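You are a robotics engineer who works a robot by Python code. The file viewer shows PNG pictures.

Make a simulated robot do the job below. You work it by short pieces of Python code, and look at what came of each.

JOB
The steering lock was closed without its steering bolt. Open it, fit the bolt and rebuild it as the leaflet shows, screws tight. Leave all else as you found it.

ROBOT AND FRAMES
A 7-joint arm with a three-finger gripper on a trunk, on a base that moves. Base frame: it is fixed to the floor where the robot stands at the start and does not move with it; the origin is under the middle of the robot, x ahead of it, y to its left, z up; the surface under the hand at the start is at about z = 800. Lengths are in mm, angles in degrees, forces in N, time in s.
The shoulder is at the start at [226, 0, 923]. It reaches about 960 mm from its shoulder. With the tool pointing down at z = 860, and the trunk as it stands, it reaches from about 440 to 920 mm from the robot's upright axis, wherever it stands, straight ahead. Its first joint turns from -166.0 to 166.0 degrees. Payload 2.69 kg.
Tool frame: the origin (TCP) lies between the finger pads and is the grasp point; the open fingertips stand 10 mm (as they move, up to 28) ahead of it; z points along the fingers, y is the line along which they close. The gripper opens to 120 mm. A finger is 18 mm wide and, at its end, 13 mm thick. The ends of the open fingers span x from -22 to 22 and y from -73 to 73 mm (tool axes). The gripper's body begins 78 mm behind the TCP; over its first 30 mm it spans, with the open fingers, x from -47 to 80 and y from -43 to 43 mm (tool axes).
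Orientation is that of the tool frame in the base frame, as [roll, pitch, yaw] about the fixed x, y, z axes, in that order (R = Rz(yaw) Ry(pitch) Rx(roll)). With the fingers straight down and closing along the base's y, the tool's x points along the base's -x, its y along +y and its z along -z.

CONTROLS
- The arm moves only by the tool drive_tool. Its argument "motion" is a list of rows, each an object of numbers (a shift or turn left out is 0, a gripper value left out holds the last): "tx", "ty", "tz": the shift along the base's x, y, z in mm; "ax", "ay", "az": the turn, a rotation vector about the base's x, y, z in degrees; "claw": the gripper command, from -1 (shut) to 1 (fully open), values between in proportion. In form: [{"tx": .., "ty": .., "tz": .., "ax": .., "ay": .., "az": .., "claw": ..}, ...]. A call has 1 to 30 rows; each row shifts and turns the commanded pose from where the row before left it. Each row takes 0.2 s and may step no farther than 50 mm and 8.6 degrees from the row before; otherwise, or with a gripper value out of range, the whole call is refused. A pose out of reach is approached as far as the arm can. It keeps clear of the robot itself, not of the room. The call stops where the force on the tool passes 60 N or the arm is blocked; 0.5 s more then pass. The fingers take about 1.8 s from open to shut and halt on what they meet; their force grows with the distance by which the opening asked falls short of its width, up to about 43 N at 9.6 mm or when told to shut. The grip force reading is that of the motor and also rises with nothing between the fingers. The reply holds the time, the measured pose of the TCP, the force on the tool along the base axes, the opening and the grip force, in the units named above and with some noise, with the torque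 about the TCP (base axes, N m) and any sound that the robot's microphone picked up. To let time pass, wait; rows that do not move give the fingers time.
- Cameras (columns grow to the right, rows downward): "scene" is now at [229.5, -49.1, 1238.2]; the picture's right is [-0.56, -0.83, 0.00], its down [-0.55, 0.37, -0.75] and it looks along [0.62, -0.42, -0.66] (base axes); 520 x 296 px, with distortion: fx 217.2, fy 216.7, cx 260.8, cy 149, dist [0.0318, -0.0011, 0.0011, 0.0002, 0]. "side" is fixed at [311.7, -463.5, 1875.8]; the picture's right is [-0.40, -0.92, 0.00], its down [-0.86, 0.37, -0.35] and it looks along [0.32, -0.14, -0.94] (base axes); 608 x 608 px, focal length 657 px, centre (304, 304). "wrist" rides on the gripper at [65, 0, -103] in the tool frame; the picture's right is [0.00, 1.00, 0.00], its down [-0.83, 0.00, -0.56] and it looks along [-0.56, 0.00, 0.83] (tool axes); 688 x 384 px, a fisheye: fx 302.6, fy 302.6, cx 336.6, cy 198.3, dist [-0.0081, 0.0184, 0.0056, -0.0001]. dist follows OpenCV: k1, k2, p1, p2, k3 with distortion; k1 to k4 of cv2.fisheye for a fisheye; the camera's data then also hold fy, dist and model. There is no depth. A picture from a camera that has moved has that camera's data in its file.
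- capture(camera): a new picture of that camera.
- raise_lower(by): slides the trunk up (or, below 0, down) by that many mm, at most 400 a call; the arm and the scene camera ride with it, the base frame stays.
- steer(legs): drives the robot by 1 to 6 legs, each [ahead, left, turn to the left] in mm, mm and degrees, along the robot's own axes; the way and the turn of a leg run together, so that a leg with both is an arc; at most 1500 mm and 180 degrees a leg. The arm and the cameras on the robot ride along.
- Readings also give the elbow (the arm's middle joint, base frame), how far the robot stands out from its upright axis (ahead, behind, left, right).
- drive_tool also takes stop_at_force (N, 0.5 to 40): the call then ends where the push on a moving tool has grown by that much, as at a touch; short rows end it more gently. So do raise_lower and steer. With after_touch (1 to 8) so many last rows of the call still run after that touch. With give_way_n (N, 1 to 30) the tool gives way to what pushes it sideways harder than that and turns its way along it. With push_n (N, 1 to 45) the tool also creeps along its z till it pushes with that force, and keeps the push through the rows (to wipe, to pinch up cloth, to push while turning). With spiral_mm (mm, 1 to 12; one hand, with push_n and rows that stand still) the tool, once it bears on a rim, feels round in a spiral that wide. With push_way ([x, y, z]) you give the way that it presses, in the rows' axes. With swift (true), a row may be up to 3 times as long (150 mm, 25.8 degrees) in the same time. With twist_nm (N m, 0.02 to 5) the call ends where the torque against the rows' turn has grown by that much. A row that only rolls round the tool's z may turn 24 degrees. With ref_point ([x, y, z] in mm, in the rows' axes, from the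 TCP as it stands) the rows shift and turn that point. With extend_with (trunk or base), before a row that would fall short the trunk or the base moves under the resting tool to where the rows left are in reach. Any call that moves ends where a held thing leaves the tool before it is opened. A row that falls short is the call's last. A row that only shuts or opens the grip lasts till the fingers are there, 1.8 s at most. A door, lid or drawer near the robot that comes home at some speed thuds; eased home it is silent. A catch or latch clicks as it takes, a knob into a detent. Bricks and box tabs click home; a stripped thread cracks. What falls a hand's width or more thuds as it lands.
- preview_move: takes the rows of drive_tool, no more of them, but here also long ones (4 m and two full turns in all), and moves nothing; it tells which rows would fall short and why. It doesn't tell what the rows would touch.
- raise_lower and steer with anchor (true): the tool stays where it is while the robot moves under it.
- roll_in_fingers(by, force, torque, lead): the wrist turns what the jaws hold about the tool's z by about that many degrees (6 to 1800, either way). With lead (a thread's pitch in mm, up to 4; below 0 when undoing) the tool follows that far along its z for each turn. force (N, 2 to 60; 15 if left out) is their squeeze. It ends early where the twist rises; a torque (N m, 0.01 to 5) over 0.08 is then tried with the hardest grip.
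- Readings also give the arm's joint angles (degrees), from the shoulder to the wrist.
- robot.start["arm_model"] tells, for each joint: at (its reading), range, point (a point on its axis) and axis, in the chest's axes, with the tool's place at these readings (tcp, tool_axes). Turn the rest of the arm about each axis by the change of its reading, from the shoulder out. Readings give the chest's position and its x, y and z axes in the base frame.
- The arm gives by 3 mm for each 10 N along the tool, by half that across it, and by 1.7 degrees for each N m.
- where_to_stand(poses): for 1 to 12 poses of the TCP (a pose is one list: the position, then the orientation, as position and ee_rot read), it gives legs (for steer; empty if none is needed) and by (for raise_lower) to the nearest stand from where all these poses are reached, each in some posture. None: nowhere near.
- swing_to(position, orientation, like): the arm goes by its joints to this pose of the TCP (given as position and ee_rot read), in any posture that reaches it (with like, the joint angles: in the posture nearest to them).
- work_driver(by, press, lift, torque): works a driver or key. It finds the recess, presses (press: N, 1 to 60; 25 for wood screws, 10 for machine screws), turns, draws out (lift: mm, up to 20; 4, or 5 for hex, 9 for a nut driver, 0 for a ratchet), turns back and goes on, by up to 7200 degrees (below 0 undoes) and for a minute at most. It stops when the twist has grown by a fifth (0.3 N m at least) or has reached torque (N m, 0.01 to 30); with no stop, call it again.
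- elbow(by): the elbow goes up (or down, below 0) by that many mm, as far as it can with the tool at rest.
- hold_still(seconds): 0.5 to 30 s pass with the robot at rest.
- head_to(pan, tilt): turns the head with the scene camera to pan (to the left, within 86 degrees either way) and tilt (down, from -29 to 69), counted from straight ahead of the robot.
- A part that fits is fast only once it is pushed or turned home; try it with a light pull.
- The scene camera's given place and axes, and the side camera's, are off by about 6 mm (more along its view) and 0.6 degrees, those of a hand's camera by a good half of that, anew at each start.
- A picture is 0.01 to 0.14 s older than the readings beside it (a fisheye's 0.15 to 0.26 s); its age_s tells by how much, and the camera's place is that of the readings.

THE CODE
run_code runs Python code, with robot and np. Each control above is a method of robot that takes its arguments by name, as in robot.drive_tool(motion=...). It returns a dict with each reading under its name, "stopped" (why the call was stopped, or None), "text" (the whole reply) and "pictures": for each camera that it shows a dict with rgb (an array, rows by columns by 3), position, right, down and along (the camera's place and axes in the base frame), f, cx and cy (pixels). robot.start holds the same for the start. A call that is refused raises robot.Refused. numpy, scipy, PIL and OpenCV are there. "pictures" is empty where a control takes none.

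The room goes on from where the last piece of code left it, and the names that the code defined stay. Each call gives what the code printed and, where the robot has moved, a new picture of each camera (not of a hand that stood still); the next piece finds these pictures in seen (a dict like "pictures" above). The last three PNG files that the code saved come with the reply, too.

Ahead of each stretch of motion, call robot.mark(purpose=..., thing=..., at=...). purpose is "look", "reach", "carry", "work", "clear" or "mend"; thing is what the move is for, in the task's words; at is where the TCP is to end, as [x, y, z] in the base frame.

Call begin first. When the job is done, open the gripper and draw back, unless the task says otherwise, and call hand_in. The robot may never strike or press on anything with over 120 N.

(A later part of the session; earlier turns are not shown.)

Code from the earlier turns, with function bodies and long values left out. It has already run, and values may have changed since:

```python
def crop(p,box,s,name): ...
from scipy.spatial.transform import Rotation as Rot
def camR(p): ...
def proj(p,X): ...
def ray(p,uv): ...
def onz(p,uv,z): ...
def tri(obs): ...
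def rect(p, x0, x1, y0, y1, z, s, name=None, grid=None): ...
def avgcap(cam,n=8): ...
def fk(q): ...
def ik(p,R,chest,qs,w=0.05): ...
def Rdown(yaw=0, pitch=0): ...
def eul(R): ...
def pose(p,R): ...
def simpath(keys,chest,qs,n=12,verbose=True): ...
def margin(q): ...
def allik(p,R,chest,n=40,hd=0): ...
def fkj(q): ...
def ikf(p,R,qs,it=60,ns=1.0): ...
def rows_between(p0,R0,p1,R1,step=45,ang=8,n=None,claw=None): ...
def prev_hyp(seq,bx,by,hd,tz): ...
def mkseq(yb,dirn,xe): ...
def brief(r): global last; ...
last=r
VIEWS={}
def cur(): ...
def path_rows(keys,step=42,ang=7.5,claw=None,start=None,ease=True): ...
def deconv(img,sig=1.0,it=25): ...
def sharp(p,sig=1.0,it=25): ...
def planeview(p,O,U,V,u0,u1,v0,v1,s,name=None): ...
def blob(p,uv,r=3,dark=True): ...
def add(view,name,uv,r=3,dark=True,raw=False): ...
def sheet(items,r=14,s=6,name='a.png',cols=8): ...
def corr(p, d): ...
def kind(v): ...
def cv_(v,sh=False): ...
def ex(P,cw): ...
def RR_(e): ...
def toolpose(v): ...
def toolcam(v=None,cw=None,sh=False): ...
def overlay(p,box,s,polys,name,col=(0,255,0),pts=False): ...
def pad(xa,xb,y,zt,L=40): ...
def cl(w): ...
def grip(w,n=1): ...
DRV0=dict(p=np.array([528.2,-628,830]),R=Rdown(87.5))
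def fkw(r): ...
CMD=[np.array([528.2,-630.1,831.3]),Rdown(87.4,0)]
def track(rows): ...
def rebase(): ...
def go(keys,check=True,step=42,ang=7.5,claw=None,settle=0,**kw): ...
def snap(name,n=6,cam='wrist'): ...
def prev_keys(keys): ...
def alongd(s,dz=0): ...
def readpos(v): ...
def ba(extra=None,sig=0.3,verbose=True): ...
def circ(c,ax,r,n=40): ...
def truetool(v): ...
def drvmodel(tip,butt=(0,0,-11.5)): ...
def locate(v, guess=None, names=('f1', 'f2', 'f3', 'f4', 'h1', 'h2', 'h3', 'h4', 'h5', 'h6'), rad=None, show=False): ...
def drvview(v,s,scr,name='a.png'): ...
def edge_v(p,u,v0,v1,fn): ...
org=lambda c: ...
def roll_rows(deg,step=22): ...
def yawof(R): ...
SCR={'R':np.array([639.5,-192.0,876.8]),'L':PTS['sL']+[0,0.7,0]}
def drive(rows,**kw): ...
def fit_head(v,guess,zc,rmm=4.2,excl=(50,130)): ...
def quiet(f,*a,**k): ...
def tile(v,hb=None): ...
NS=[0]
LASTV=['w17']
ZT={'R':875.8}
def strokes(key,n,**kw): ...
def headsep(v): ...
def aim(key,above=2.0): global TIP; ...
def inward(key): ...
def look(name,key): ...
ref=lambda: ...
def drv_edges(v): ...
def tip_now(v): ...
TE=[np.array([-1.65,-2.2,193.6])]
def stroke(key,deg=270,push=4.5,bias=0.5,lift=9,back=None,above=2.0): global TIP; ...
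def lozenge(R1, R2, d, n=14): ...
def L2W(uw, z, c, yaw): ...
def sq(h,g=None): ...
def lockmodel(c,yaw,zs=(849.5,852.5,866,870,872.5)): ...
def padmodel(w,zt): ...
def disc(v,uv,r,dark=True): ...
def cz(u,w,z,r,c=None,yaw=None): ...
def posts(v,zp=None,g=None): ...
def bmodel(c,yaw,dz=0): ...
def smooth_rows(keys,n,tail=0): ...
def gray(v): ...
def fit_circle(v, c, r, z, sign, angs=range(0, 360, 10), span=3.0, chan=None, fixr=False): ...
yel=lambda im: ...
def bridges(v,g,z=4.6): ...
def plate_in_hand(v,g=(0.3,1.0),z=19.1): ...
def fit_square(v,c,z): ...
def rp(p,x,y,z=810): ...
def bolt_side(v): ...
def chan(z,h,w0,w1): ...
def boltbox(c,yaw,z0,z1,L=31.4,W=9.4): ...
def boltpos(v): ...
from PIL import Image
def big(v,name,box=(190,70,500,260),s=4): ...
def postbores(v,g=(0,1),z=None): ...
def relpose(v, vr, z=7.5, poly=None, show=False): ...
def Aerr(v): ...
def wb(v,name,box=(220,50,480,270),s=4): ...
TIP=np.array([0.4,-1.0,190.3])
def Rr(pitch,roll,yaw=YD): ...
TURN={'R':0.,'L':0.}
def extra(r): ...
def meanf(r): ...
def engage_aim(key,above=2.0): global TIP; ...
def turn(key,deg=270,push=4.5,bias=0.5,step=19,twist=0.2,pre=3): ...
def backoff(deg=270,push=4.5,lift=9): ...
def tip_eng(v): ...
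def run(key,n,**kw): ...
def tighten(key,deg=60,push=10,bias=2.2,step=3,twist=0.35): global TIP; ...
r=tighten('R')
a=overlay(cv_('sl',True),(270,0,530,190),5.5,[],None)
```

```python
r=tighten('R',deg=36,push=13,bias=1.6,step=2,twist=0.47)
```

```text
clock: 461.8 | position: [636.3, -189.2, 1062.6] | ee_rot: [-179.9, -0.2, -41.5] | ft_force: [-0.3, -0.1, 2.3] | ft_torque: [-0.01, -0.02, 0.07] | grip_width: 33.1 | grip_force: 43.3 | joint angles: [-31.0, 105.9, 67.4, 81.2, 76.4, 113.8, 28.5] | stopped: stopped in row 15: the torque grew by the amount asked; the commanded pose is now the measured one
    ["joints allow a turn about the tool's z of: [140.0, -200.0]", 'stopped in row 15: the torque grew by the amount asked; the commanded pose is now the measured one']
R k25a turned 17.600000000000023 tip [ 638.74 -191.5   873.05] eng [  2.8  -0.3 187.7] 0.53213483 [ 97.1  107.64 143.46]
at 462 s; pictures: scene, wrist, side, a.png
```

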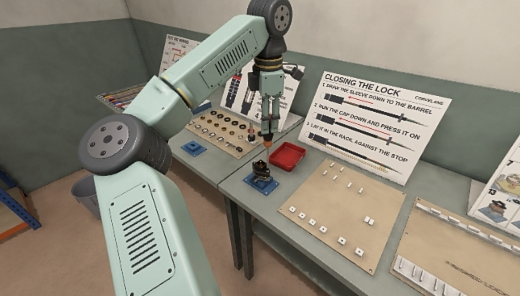

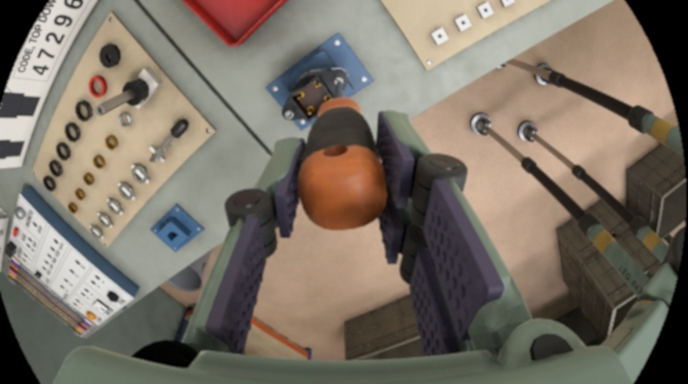

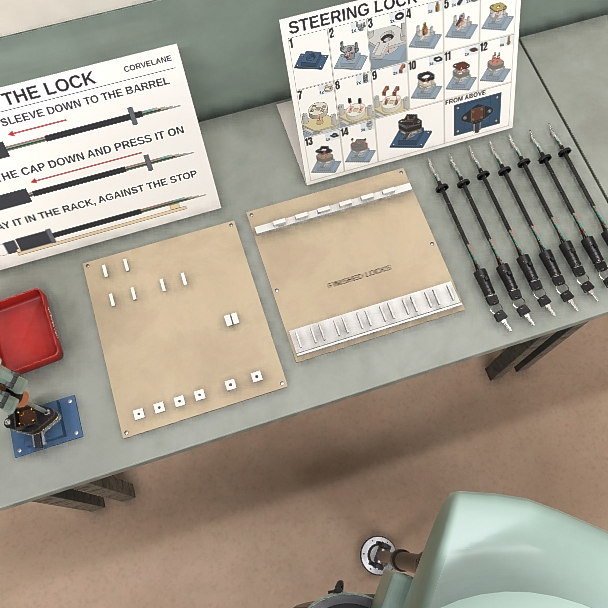

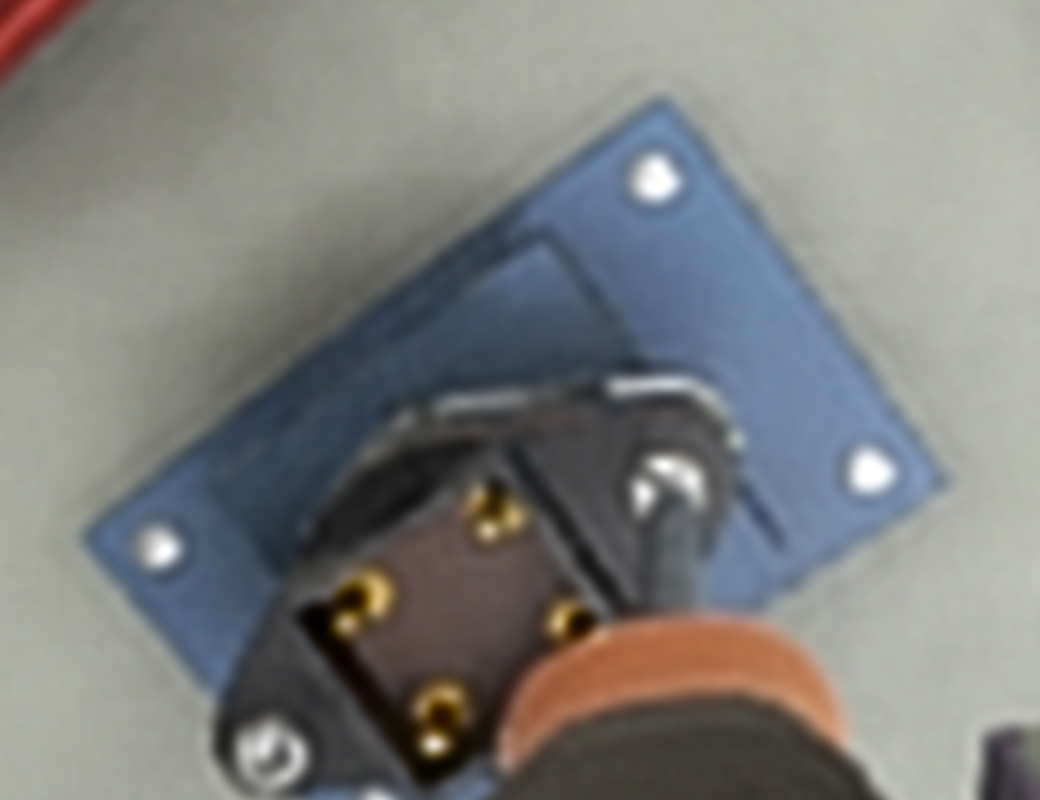

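```python
TE[0][:2]=[2.6,-0.5]; TIP=TE[0].copy()
robot.mark(purpose='carry',thing='screwdriver to the left screw',at=[645,-135,1079])
p0,R0=CMD[0].copy(),CMD[1].copy()
Rend=Rr(0,134); 
def Rmid(f): return Rdown(yawof(R0)%360+((yawof(Rend)-yawof(R0))%360)*f)
print(yawof(R0),yawof(Rend),yawof(Rdown(100)))
tipR=p0+R0@TIP; L0=np.array([645.6,-135.4,879.0])
ks=[(tipR+[0,0,11],R0),(tipR+[0.5,5,25],None),(np.r_[(tipR[:2]+L0[:2])/2,899],None),(L0+[0,-3,19],None),(L0+[0,0,10],Rend)]
tot=((yawof(Rend)-yawof(R0))%360); print('roll',tot)
Rz=lambda d:Rot.from_euler('z',d,degrees=True).as_matrix()
Rs=[R0,Rz(-tot*0.8)@Rend,Rz(-tot*0.5)@Rend,Rz(-tot*0.2)@Rend,Rend]
keys=[(k[0]-R@TIP,R) for k,R in zip(ks,Rs)]
rows=path_rows(keys,step=14,ang=8.0,start=(CMD[0],CMD[1])); print(len(rows),robot.preview_move(motion=rows[:30])['text'][:80], sum(r['az'] for r in rows))
```

```text
138.5 -52.800000000000004 100.0
roll 168.7
22 every row is in reach 168.69978211782868
at 462 s; pictures: scene, wrist, side
```

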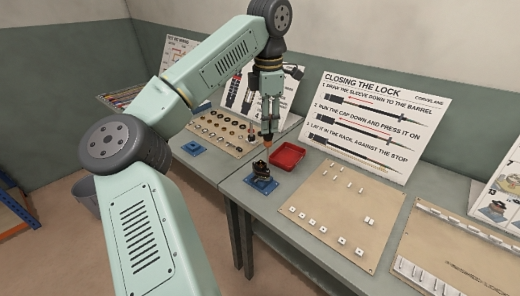

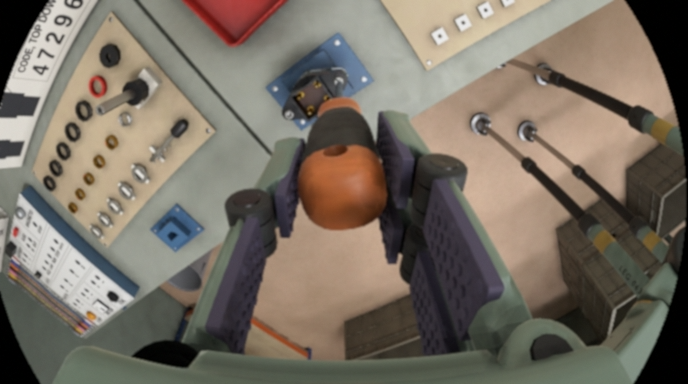

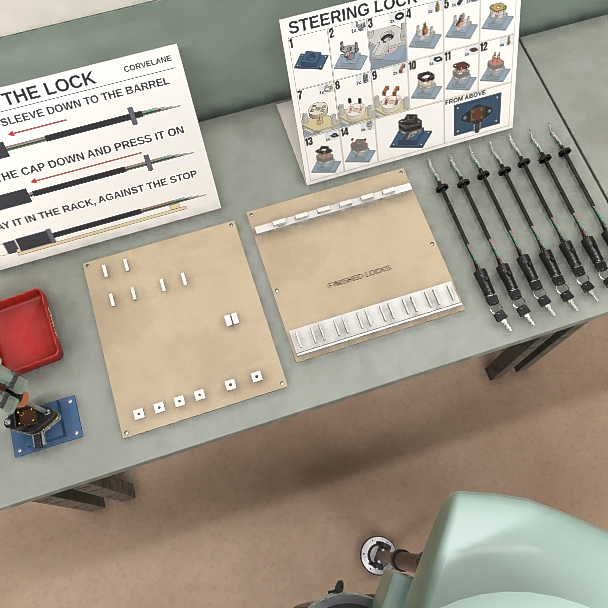

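```python
rows=[dict(tz=3.0),dict(tz=4.0)]+path_rows(keys,step=14,ang=8.0,start=(CMD[0]+[0,0,7],CMD[1]))+[dict(tx=0.)]*2
r=drive(rows)
p=snap('m1'); tp,tR,_=locate('m1'); LASTV[0]='m1'
print('tip',tp+tR@TIP,drv_edges('m1'))
hb,hx,sc=fit_head('m1',L0,879.0); print(hb,hx,sc)
a=overlay(toolcam('m1',sh=True),(310,55,370,110),12,[],None); b=overlay(toolcam('m1',sh=True),(310,55,370,110),12,drvmodel(TIP,(0,1,-15))[:3]+[(np.array(circ(hx,[0,0,1],4.2))-tp)@tR],None)
Image.fromarray(np.hstack([a,b])).save('a.png')
```

```text
clock: 467.0 | position: [648.6, -135.7, 1078.7] | ee_rot: [179.9, 0.0, 127.2] | ft_force: [0.3, -0.1, -0.2] | ft_torque: [0.0, -0.01, 0.0] | grip_width: 32.5 | grip_force: 43.2 | joint angles: [-31.3, 119.2, 85.5, 68.5, 63.8, 103.9, -125.6] | stopped: None
    ['mean force: [0.24, 0.41, -0.41]', "joints allow a turn about the tool's z of: [300.0, -40.0]"]
m1 cmd [ 647.57 -137.17 1079.3 ] read-cmd [ 1.03  1.47 -0.6 ] cam-cmd [ 1.79 -0.13  0.33] rot err [-0.   -0.1   0.02]
locate {'f1': [-0.1, -0.1], 'f2': [-0.2, 0.0], 'f3': [0.2, 0.2], 'f4': [-0.0, 0.0], 'h1': [0.1, -0.2], 'h2': [0.1, 0.1], 'h3': [-0.0, 0.1], 'h4': [-0.0, 0.0], 'h5': [-0.0, -0.1], 'h6': [-0.0, -0.2]}
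  true tcp [ 649.25 -137.18 1078.57] true-cmd [ 1.68 -0.01 -0.73] true-read [ 0.65 -1.48 -0.13]
tip [ 647.65 -135.45  888.27] [ 97.18 107.85 143.31]
[336.92  76.37] [ 645.07 -134.2   879.  ] 0.64332706
at 467 s; pictures: scene, wrist, side, a.png
```

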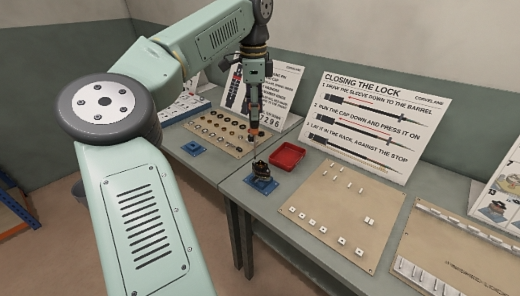

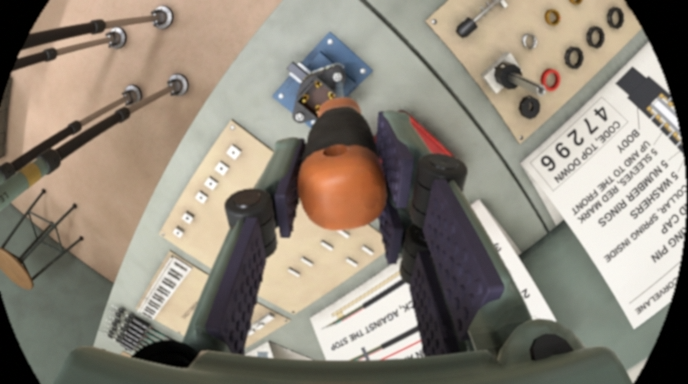

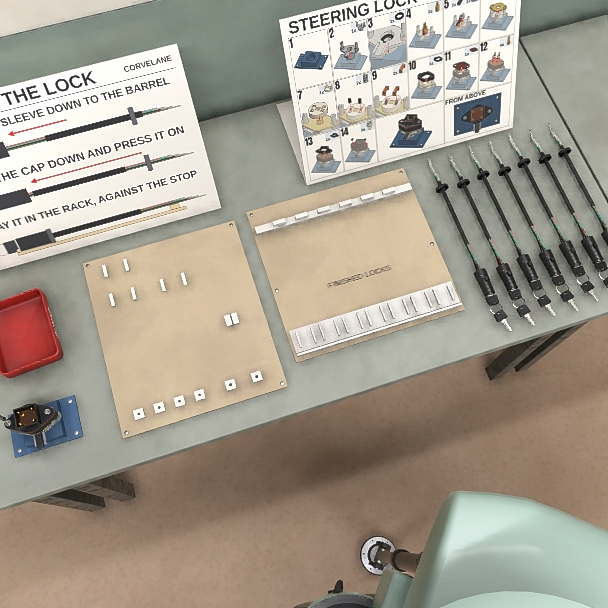

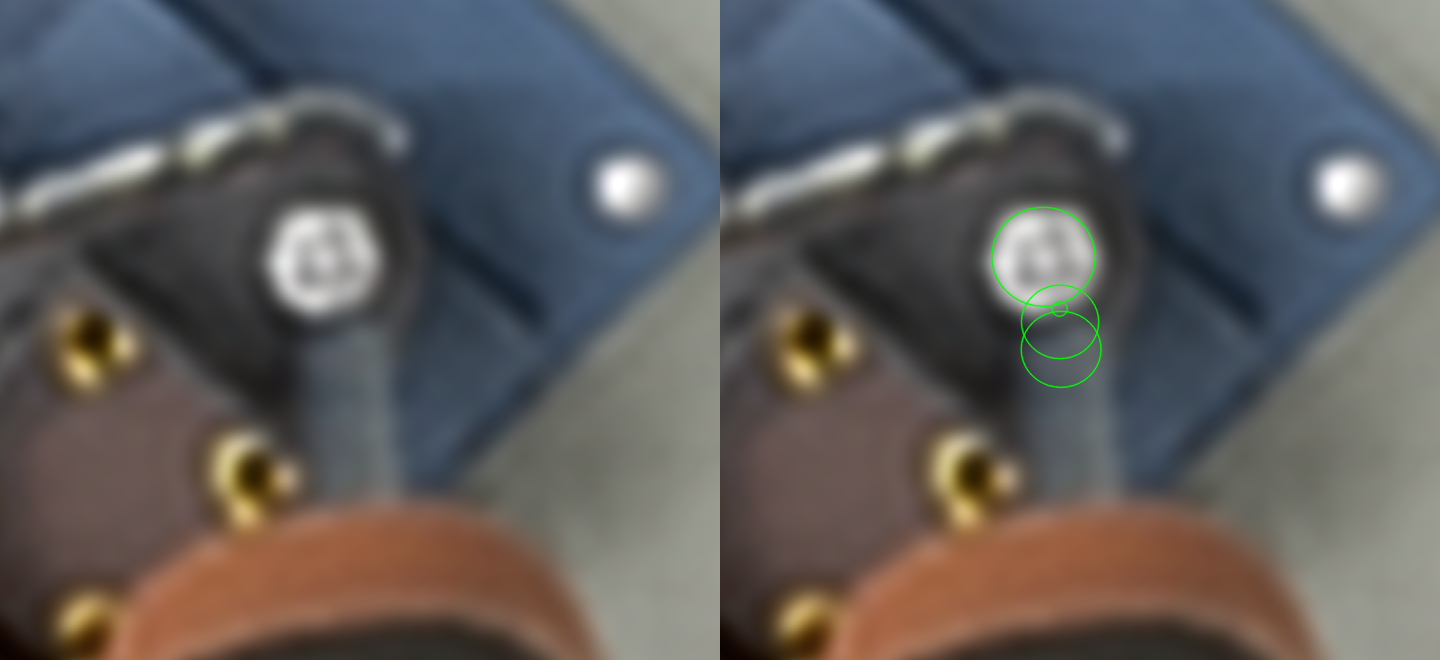

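```python
SCR['L']=np.array([645.07,-134.2,879.0]); ZT['L']=877.0; TE[0][1]=-0.3
robot.mark(purpose='work',thing='left screw (tighten)',at=[645,-135,1063])
t0,e,hx=engage_aim('L'); print('aim',e,hx)
r,t1,dj=turn('L')
Image.fromarray(np.hstack([t0,t1])).resize((952,504)).save('a.png'); print(last['joint angles'])
```

```text
aim [-2.74  1.13 -9.27] [ 645.07 -134.2   879.  ]
L 26 turned 266 sum 266 tip end [ 645.08 -134.89  876.84] readz 1066.6 ['mean force: [1.35, 0.2, 3.98]'] T [0.03, -0.18, 0.0] eng [ 2.85 -0.3 ] 0.59 edges [ 96.61 107.89 143.3 ] None []
[-29.3, 105.7, 68.3, 70.3, 81.5, 115.1, 140.6]
at 473 s; pictures: scene, wrist, side, a.png
```

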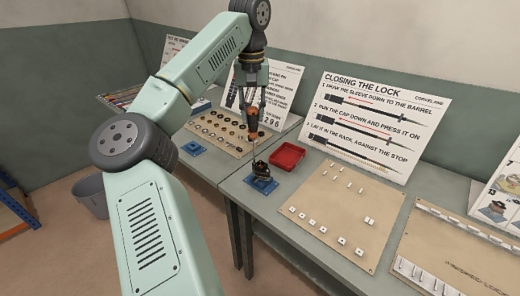

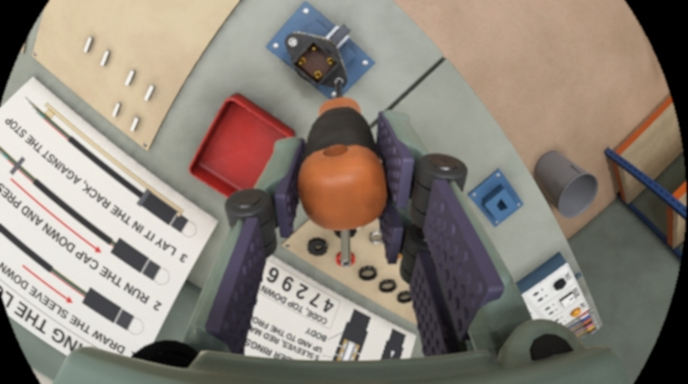

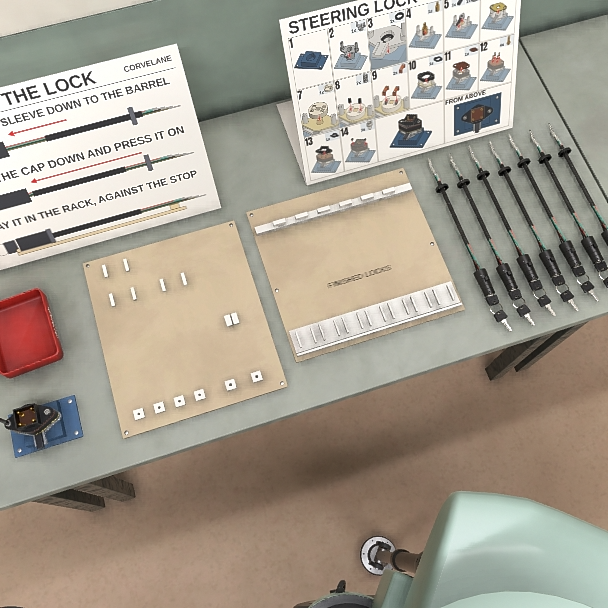

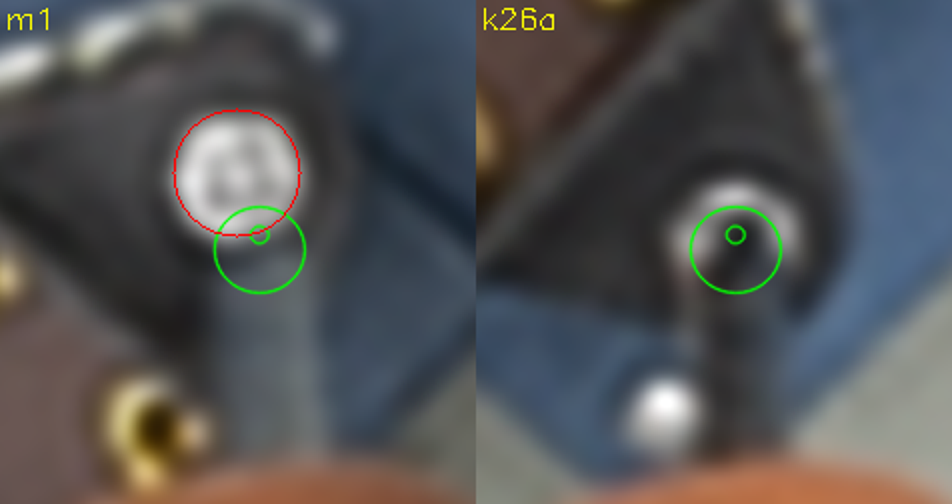

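```python
def backoff(deg=270,push=4.5,lift=8):
    global TIP
    TIP=TE[0].copy(); CMD[0][2]-=0.3*push
    kw=dict(ref_point=ref()) if np.hypot(*TIP[:2])<4.4 else {}
    r=quiet(drive,[dict(tz=lift*0.3+0.3*push),dict(tz=lift*0.4),dict(tz=lift*0.3)]+(roll_rows(deg,19.5 if kw else 23) if deg else [])+[dict(tx=0.)]*2,**kw)
    v2=f'k{NS[0]}b'; quiet(snap,v2,5); quiet(locate,v2); LASTV[0]=v2
run('L',5)
```

```text
aim [0.06 2.07] head [ 644.19 -133.94]
L 27 turned 267 sum 533 tip end [ 644.31 -134.05  876.73] readz 1067.1 ['mean force: [0.34, 0.16, 4.16]'] T [-0.04, -0.05, -0.03] eng [ 2.91 -0.23] 0.59 edges [ 96.74 107.91 143.16] None []
  aim [-0.67  0.48] head [ 644.36 -133.94]
L 28 turned 267 sum 801 tip end [ 644.54 -134.18  875.66] readz 1066.0 ['mean force: [1.34, -0.55, 3.76]'] T [-0.07, -0.19, -0.03] eng [ 3.24 -0.41] 0.62 edges [ 96.42 107.77 143.3 ] None []
  aim [ 0.4  -0.51] head [ 644.41 -133.78]
L 29 turned 267 sum 1067 tip end [ 643.74 -134.7   875.9 ] readz 1067.0 ['mean force: [1.58, 0.36, 3.66]'] T [-0.02, -0.24, -0.01] eng [ 3.52 -0.27] 0.58 edges [ 96.32 107.69 143.22] None []
  aim [0.13 2.06] head [ 643.97 -133.98]
L 30 turned 267 sum 1334 tip end [ 643.77 -134.47  874.66] readz 1064.0 ['mean force: [1.38, -0.59, 3.57]'] T [-0.13, -0.33, -0.04] eng [ 3.82 -0.25] 0.59 edges [ 96.01 107.59 143.31] None []
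  aim [0.79 1.18] head [ 643.97 -133.87]
L 31 turned 267 sum 1601 tip end [ 643.52 -134.25  873.56] readz 1063.5 ['mean force: [0.78, -0.65, 3.91]'] T [-0.06, -0.09, 0.0] eng [ 3.8  -0.32] 0.59 edges [ 96.   107.6  143.19] None []
[-29.1, 105.4, 68.1, 69.8, 81.9, 115.3, 140.6]
at 521 s; pictures: scene, wrist, side, a.png
```

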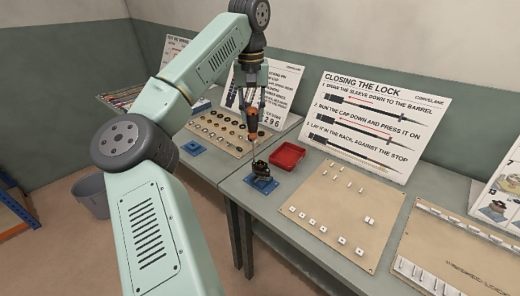

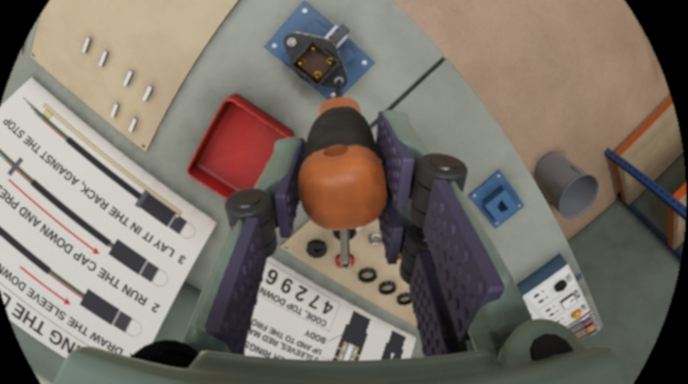

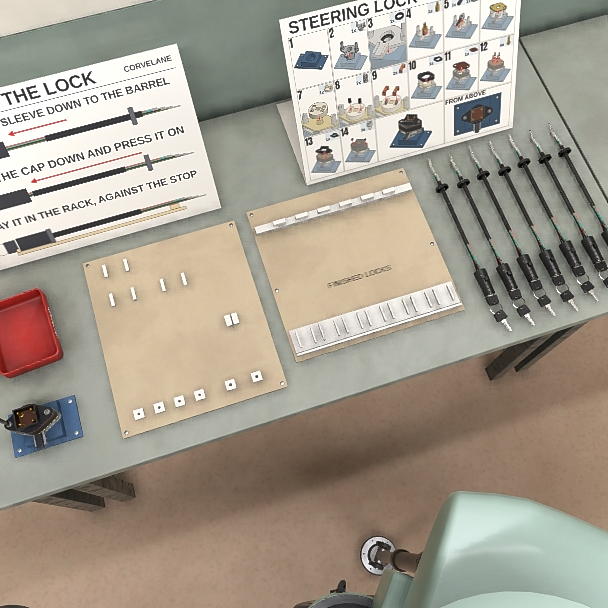

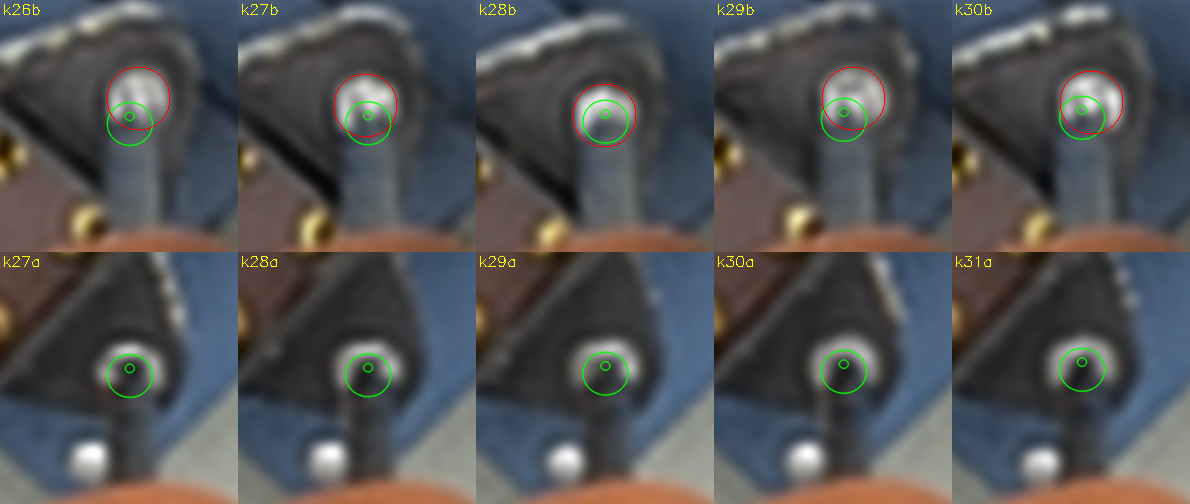

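```python
run('L',2,step=11.5,twist=0.12,push=5.0,bias=0.8)
```

```text
aim [0.34 0.81] head [ 644.26 -134.18]
L 32 turned 192 sum 1793 tip end [ 645.41 -135.13  873.9 ] readz 1064.5 [] T [0.0, -0.05, 0.0] eng [ 3.9  -0.04] 0.62 edges [ 95.55 107.39 143.33] stopped in row 23: the torque grew by the amount asked; the commanded pose is now the measured one ['stopped in row 23: the torque grew by the amount asked; the commanded pose is now the measured one']
[-31.1, 107.2, 70.3, 71.8, 78.9, 112.8, 64.8]
at 531 s; pictures: scene, wrist, side, a.png
```

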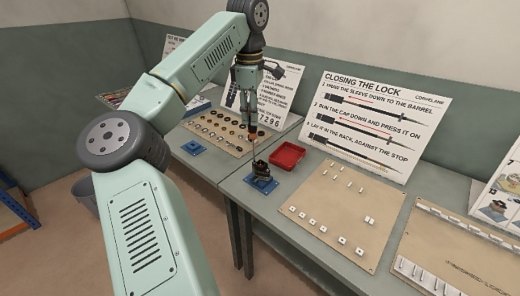

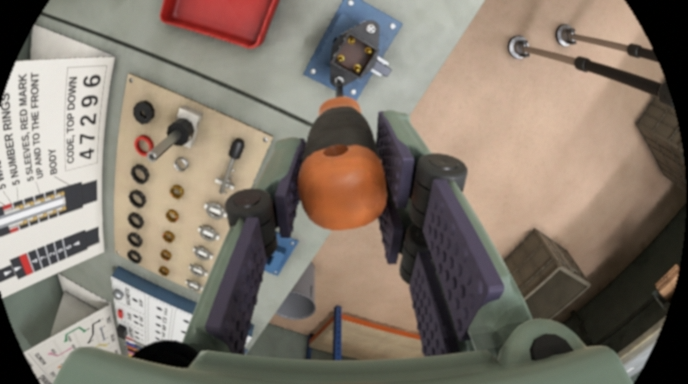

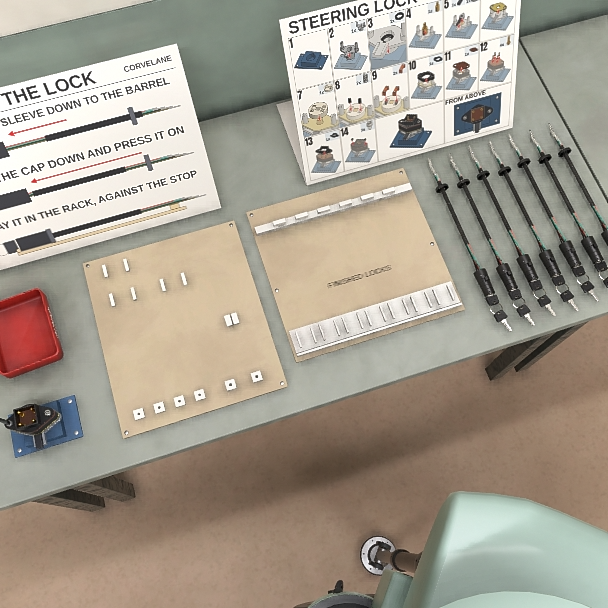

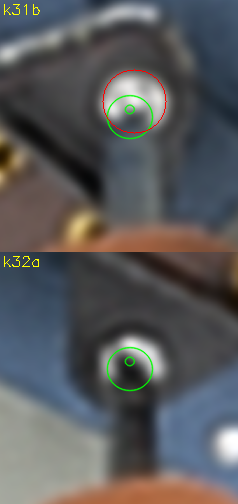

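```python
r=tighten('L',deg=66,push=12,bias=2.6,step=2.9,twist=0.47)
```

```text
clock: 539.1 | position: [643.7, -133.5, 1064.4] | ee_rot: [-179.6, 0.8, -116.6] | ft_force: [0.4, 0.5, 2.1] | ft_torque: [0.02, 0.1, 0.04] | grip_width: 32.5 | grip_force: 42.8 | joint angles: [-30.4, 106.0, 68.6, 72.2, 80.9, 114.0, 113.2] | stopped: stopped in row 23: the torque grew by the amount asked; the commanded pose is now the measured one
    ["joints allow a turn about the tool's z of: [60.0, -290.0]", 'stopped in row 23: the torque grew by the amount asked; the commanded pose is now the measured one']
L k33a turned 49.099999999999994 tip [ 644.13 -136.72  873.3 ] eng [  1.48  -0.61 187.74] 0.5580436 [ 97.33 108.26 142.25]
at 539 s; pictures: scene, wrist, side, a.png
```

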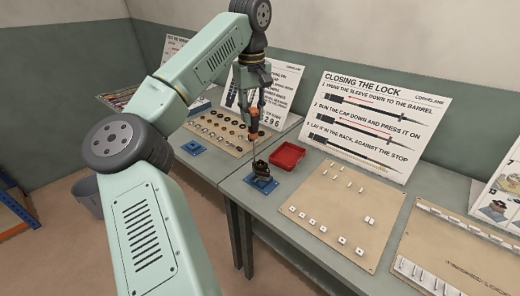

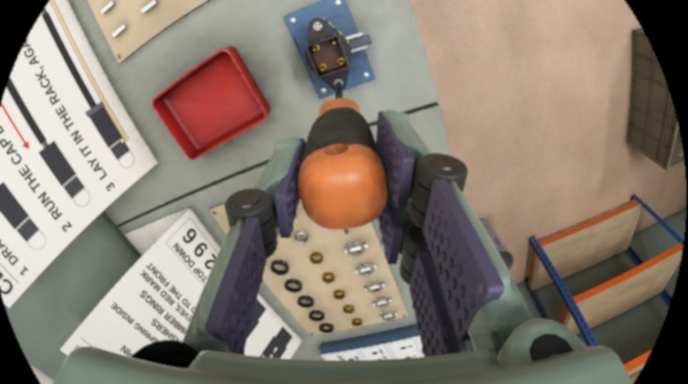

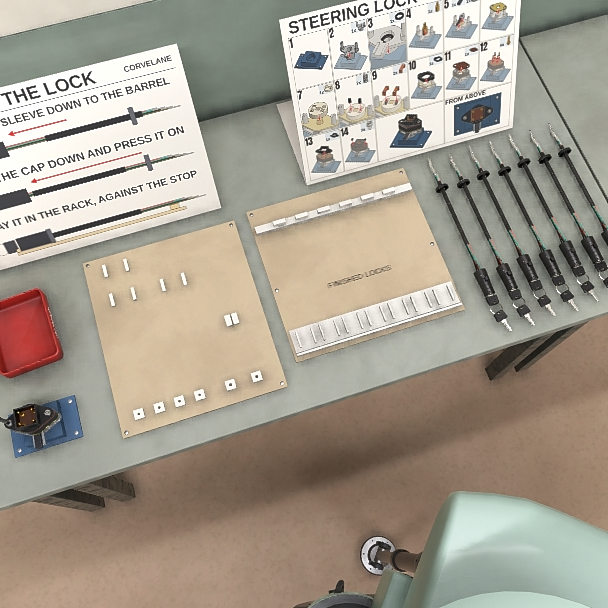

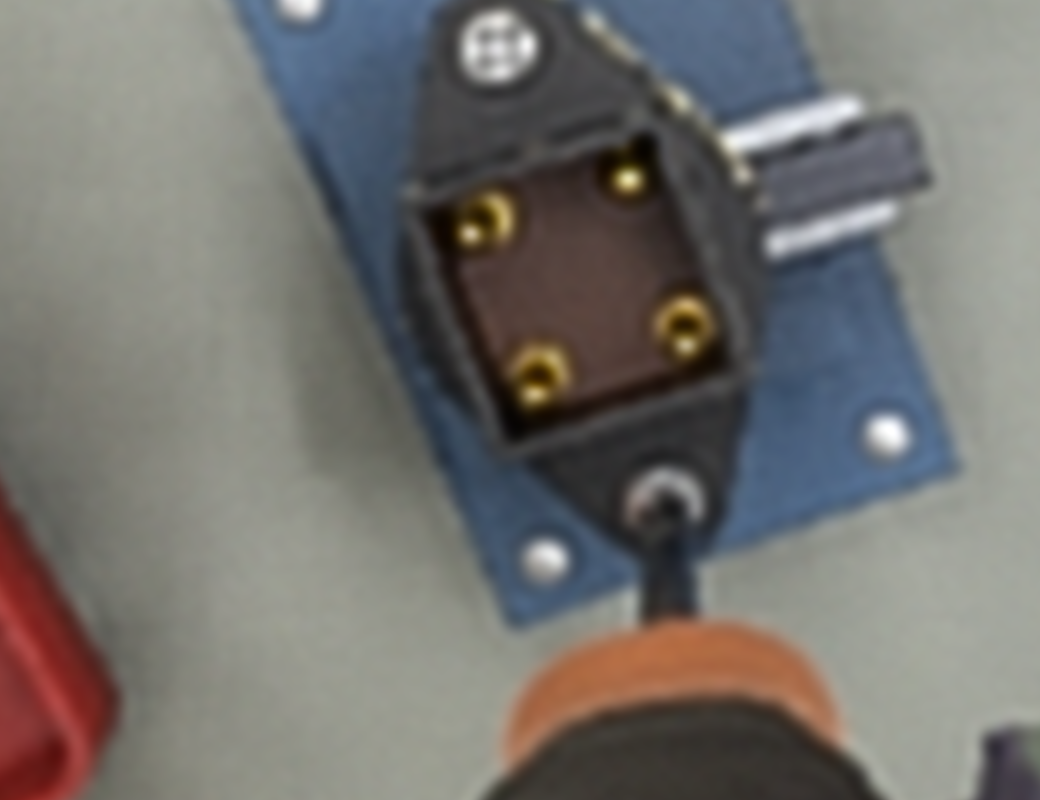

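```python
TE[0]=np.array([1.5,-0.6,190.7]); TIP=TE[0].copy()
robot.mark(purpose='carry',thing='screwdriver to the table edge, to regrip it from above',at=[515,-71.5,815.8])
p0,R0=CMD[0].copy(),CMD[1].copy(); print(yawof(R0))
keys=[(p0+[0,1,22],Rr(0,-104)),((622,-122,1102),Rr(-8,-68)),((588,-104,1093),Rr(-26,-32)),((541,-85,1024),Rr(-55,-6)),((516,-73,925),Rr(-79,0)),((514.5,-71.6,860),Rr(-85.8,0,172.8)),((514.5,-71.6,832),Rr(-86.6,0,172.8))]
rows=[dict(tz=3.0),dict(tz=5.0)]+path_rows(keys,step=40,ang=7.8,start=(p0+[0,0,8],R0))+[dict(tx=0.)]*2
print(len(rows),robot.preview_move(motion=rows[:30])['text'][:80])
assert len(rows)<=30
r=drive(rows)
p=snap('n1'); print(drv_edges('n1'))
Image.fromarray(np.clip(VIEWS['n1']['rgb'],0,255).astype(np.uint8)).resize((1376,768),Image.LANCZOS).save('a.png')
```

```text
63.40000000000001
26 every row is in reach
clock: 544.7 | position: [515.8, -71.7, 828.8] | ee_rot: [179.6, -86.1, -6.9] | ft_force: [-0.3, 0.6, -0.5] | ft_torque: [0.0, 0.08, 0.01] | grip_width: 32.5 | grip_force: 43.5 | joint angles: [-94.7, 36.0, 80.4, 108.7, 71.6, 56.2, 61.9] | stopped: None
    ['mean force: [0.29, -0.14, -1.63]', "joints allow a turn about the tool's z of: [110.0, -330.0]"]
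n1 cmd [514.5 -71.6 832. ] read-cmd [ 1.3 -0.1 -3.2] cam-cmd [ 0.72 -1.33 -2.25] rot err [-0.    0.4   0.02]
[ 97.13 108.29 142.6 ]
at 545 s; pictures: scene, wrist, side, a.png
```

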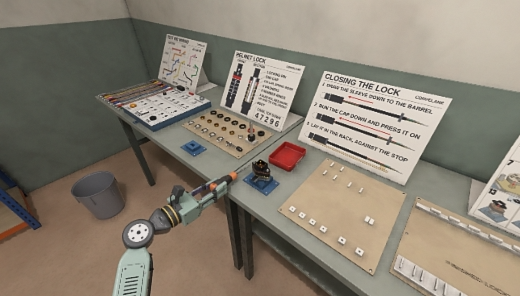

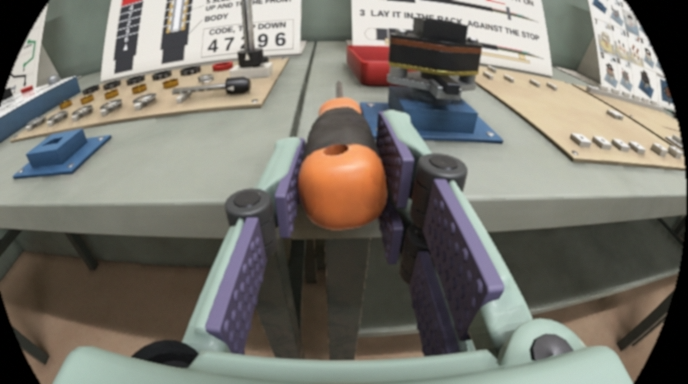

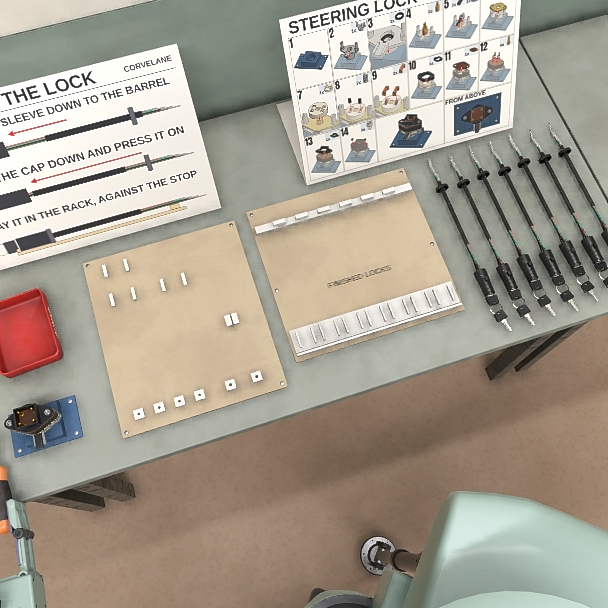

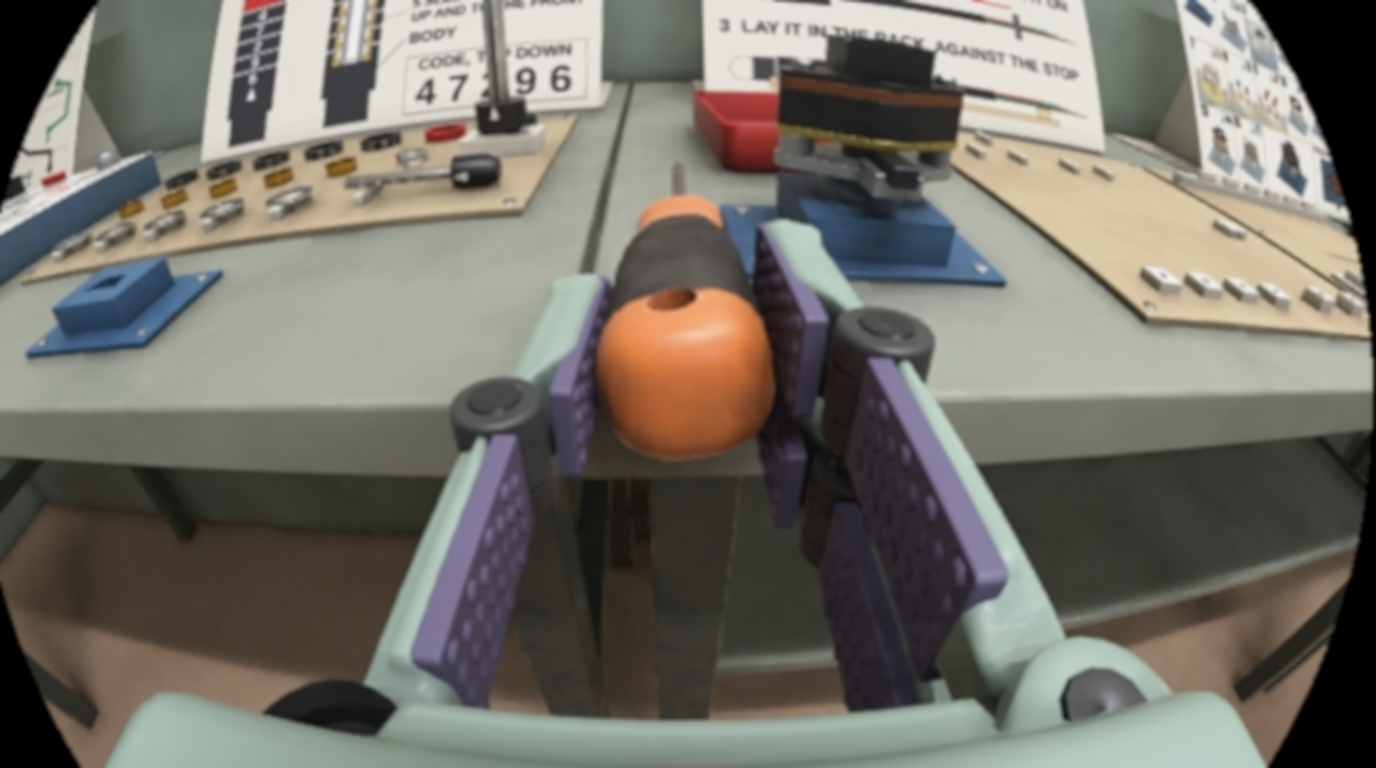

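```python
r=drive([dict(tx=-0.5,tz=-4,ay=-0.3),dict(tz=-4,ay=-0.2),dict(tz=-2.5)]+[dict(tz=-1.0)]*7,stop_at_force=2.5)
p=snap('n2')
a=overlay(toolcam('n2'),(220,50,480,270),3,[],None); b=overlay(toolcam('g3'),(220,50,480,270),3,[],None)
Image.fromarray(np.hstack([a,b])).save('a.png')
```

```text
clock: 546.9 | position: [514.8, -71.5, 815.5] | ee_rot: [179.5, -86.9, -6.6] | ft_force: [1.1, -0.4, 0.2] | ft_torque: [-0.03, 0.05, -0.01] | grip_width: 32.5 | grip_force: 42.6 | joint angles: [-95.6, 34.2, 81.2, 107.3, 71.2, 57.0, 64.6] | stopped: None
    ["joints allow a turn about the tool's z of: [110.0, -330.0]"]
n2 cmd [514.  -71.6 814.5] read-cmd [0.8 0.1 1. ] cam-cmd [1.19 0.03 0.41] rot err [-0.02  0.28  0.01]
at 547 s; pictures: scene, wrist, side, a.png
```

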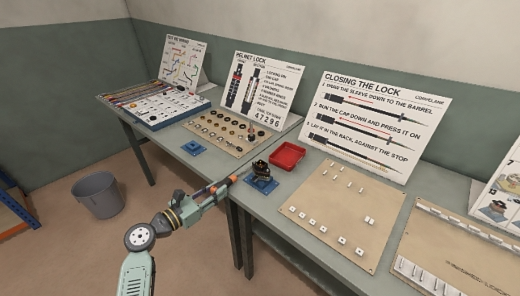

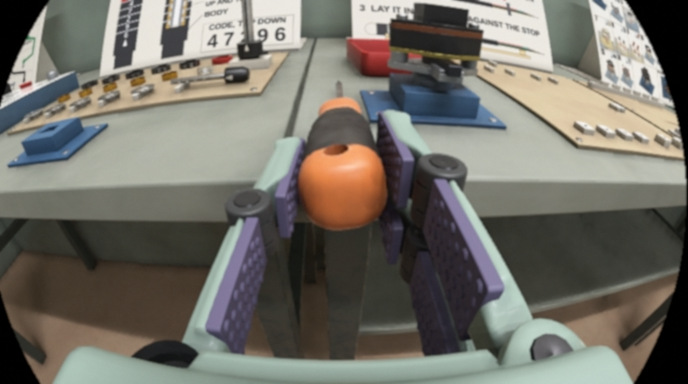

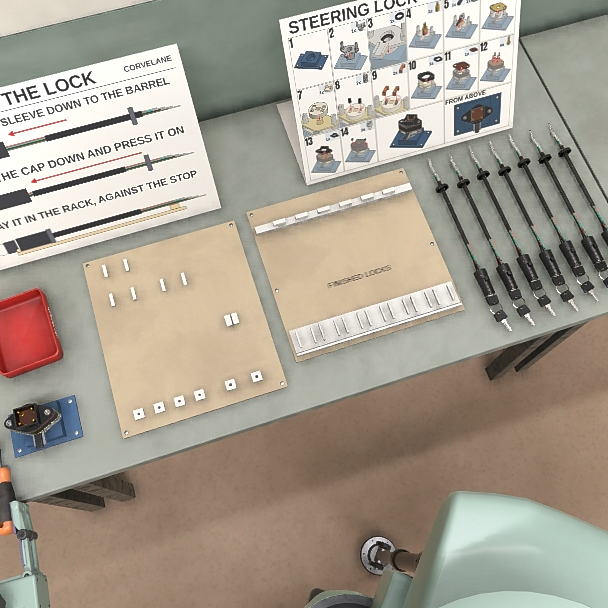

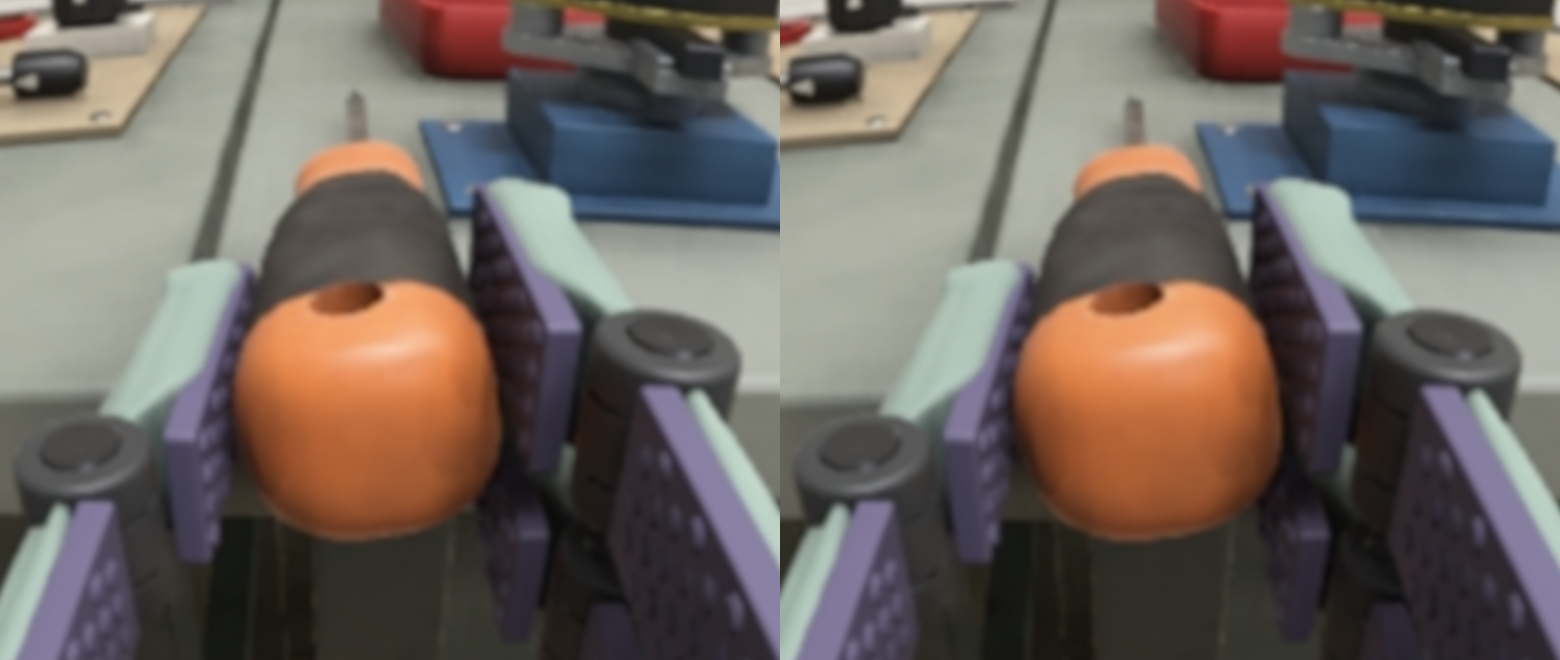

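```python
robot.mark(purpose='clear',thing='screwdriver',at=[470,-66,818])
r=drive([dict(claw=cl(34)),dict(claw=cl(47)),dict(tx=0.),dict(tx=0.)])
p=snap('n3')
a=overlay(toolcam('n3'),(220,50,480,270),3,[],None); b=overlay(toolcam('n2'),(220,50,480,270),3,[],None)
Image.fromarray(np.hstack([a,b])).save('a.png')
print(DRV0)
c=overlay(toolcam('w6'),(0,0,688,384),1.2,[],None); d=overlay(toolcam('w4'),(0,0,688,384),1.2,[],None)
Image.fromarray(np.hstack([c,d])).save('b.png')
```

```text
clock: 548.0 | position: [514.2, -72.6, 815.2] | ee_rot: [179.7, -86.8, -6.8] | ft_force: [0.4, 0.7, -0.3] | ft_torque: [0.01, -0.03, 0.01] | grip_width: 46.6 | grip_force: 0.0 | joint angles: [-95.9, 34.0, 81.4, 107.3, 71.3, 57.0, 64.8] | stopped: None
    ['mean force: [-0.04, -0.1, 0.17]', "joints allow a turn about the tool's z of: [110.0, -330.0]"]
n3 cmd [514.  -71.6 814.5] read-cmd [ 0.2 -1.   0.7] cam-cmd [-0.01 -0.64 -0.37] rot err [-0.1   0.22  0.14]
{'p': array([ 528.2, -628. ,  830. ]), 'R': array([[-0.04, -1.  ,  0.  ],
       [-1.  ,  0.04,  0.  ],
       [ 0.  ,  0.  , -1.  ]]), 'cmd': (array([ 530.2, -630.1,  831.3]), array([[-0.05, -1.  ,  0.  ],
       [-1.  ,  0.05,  0.  ],
       [ 0.  ,  0.  , -1.  ]]))}
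at 548 s; pictures: scene, wrist, side, a.png, b.png
```

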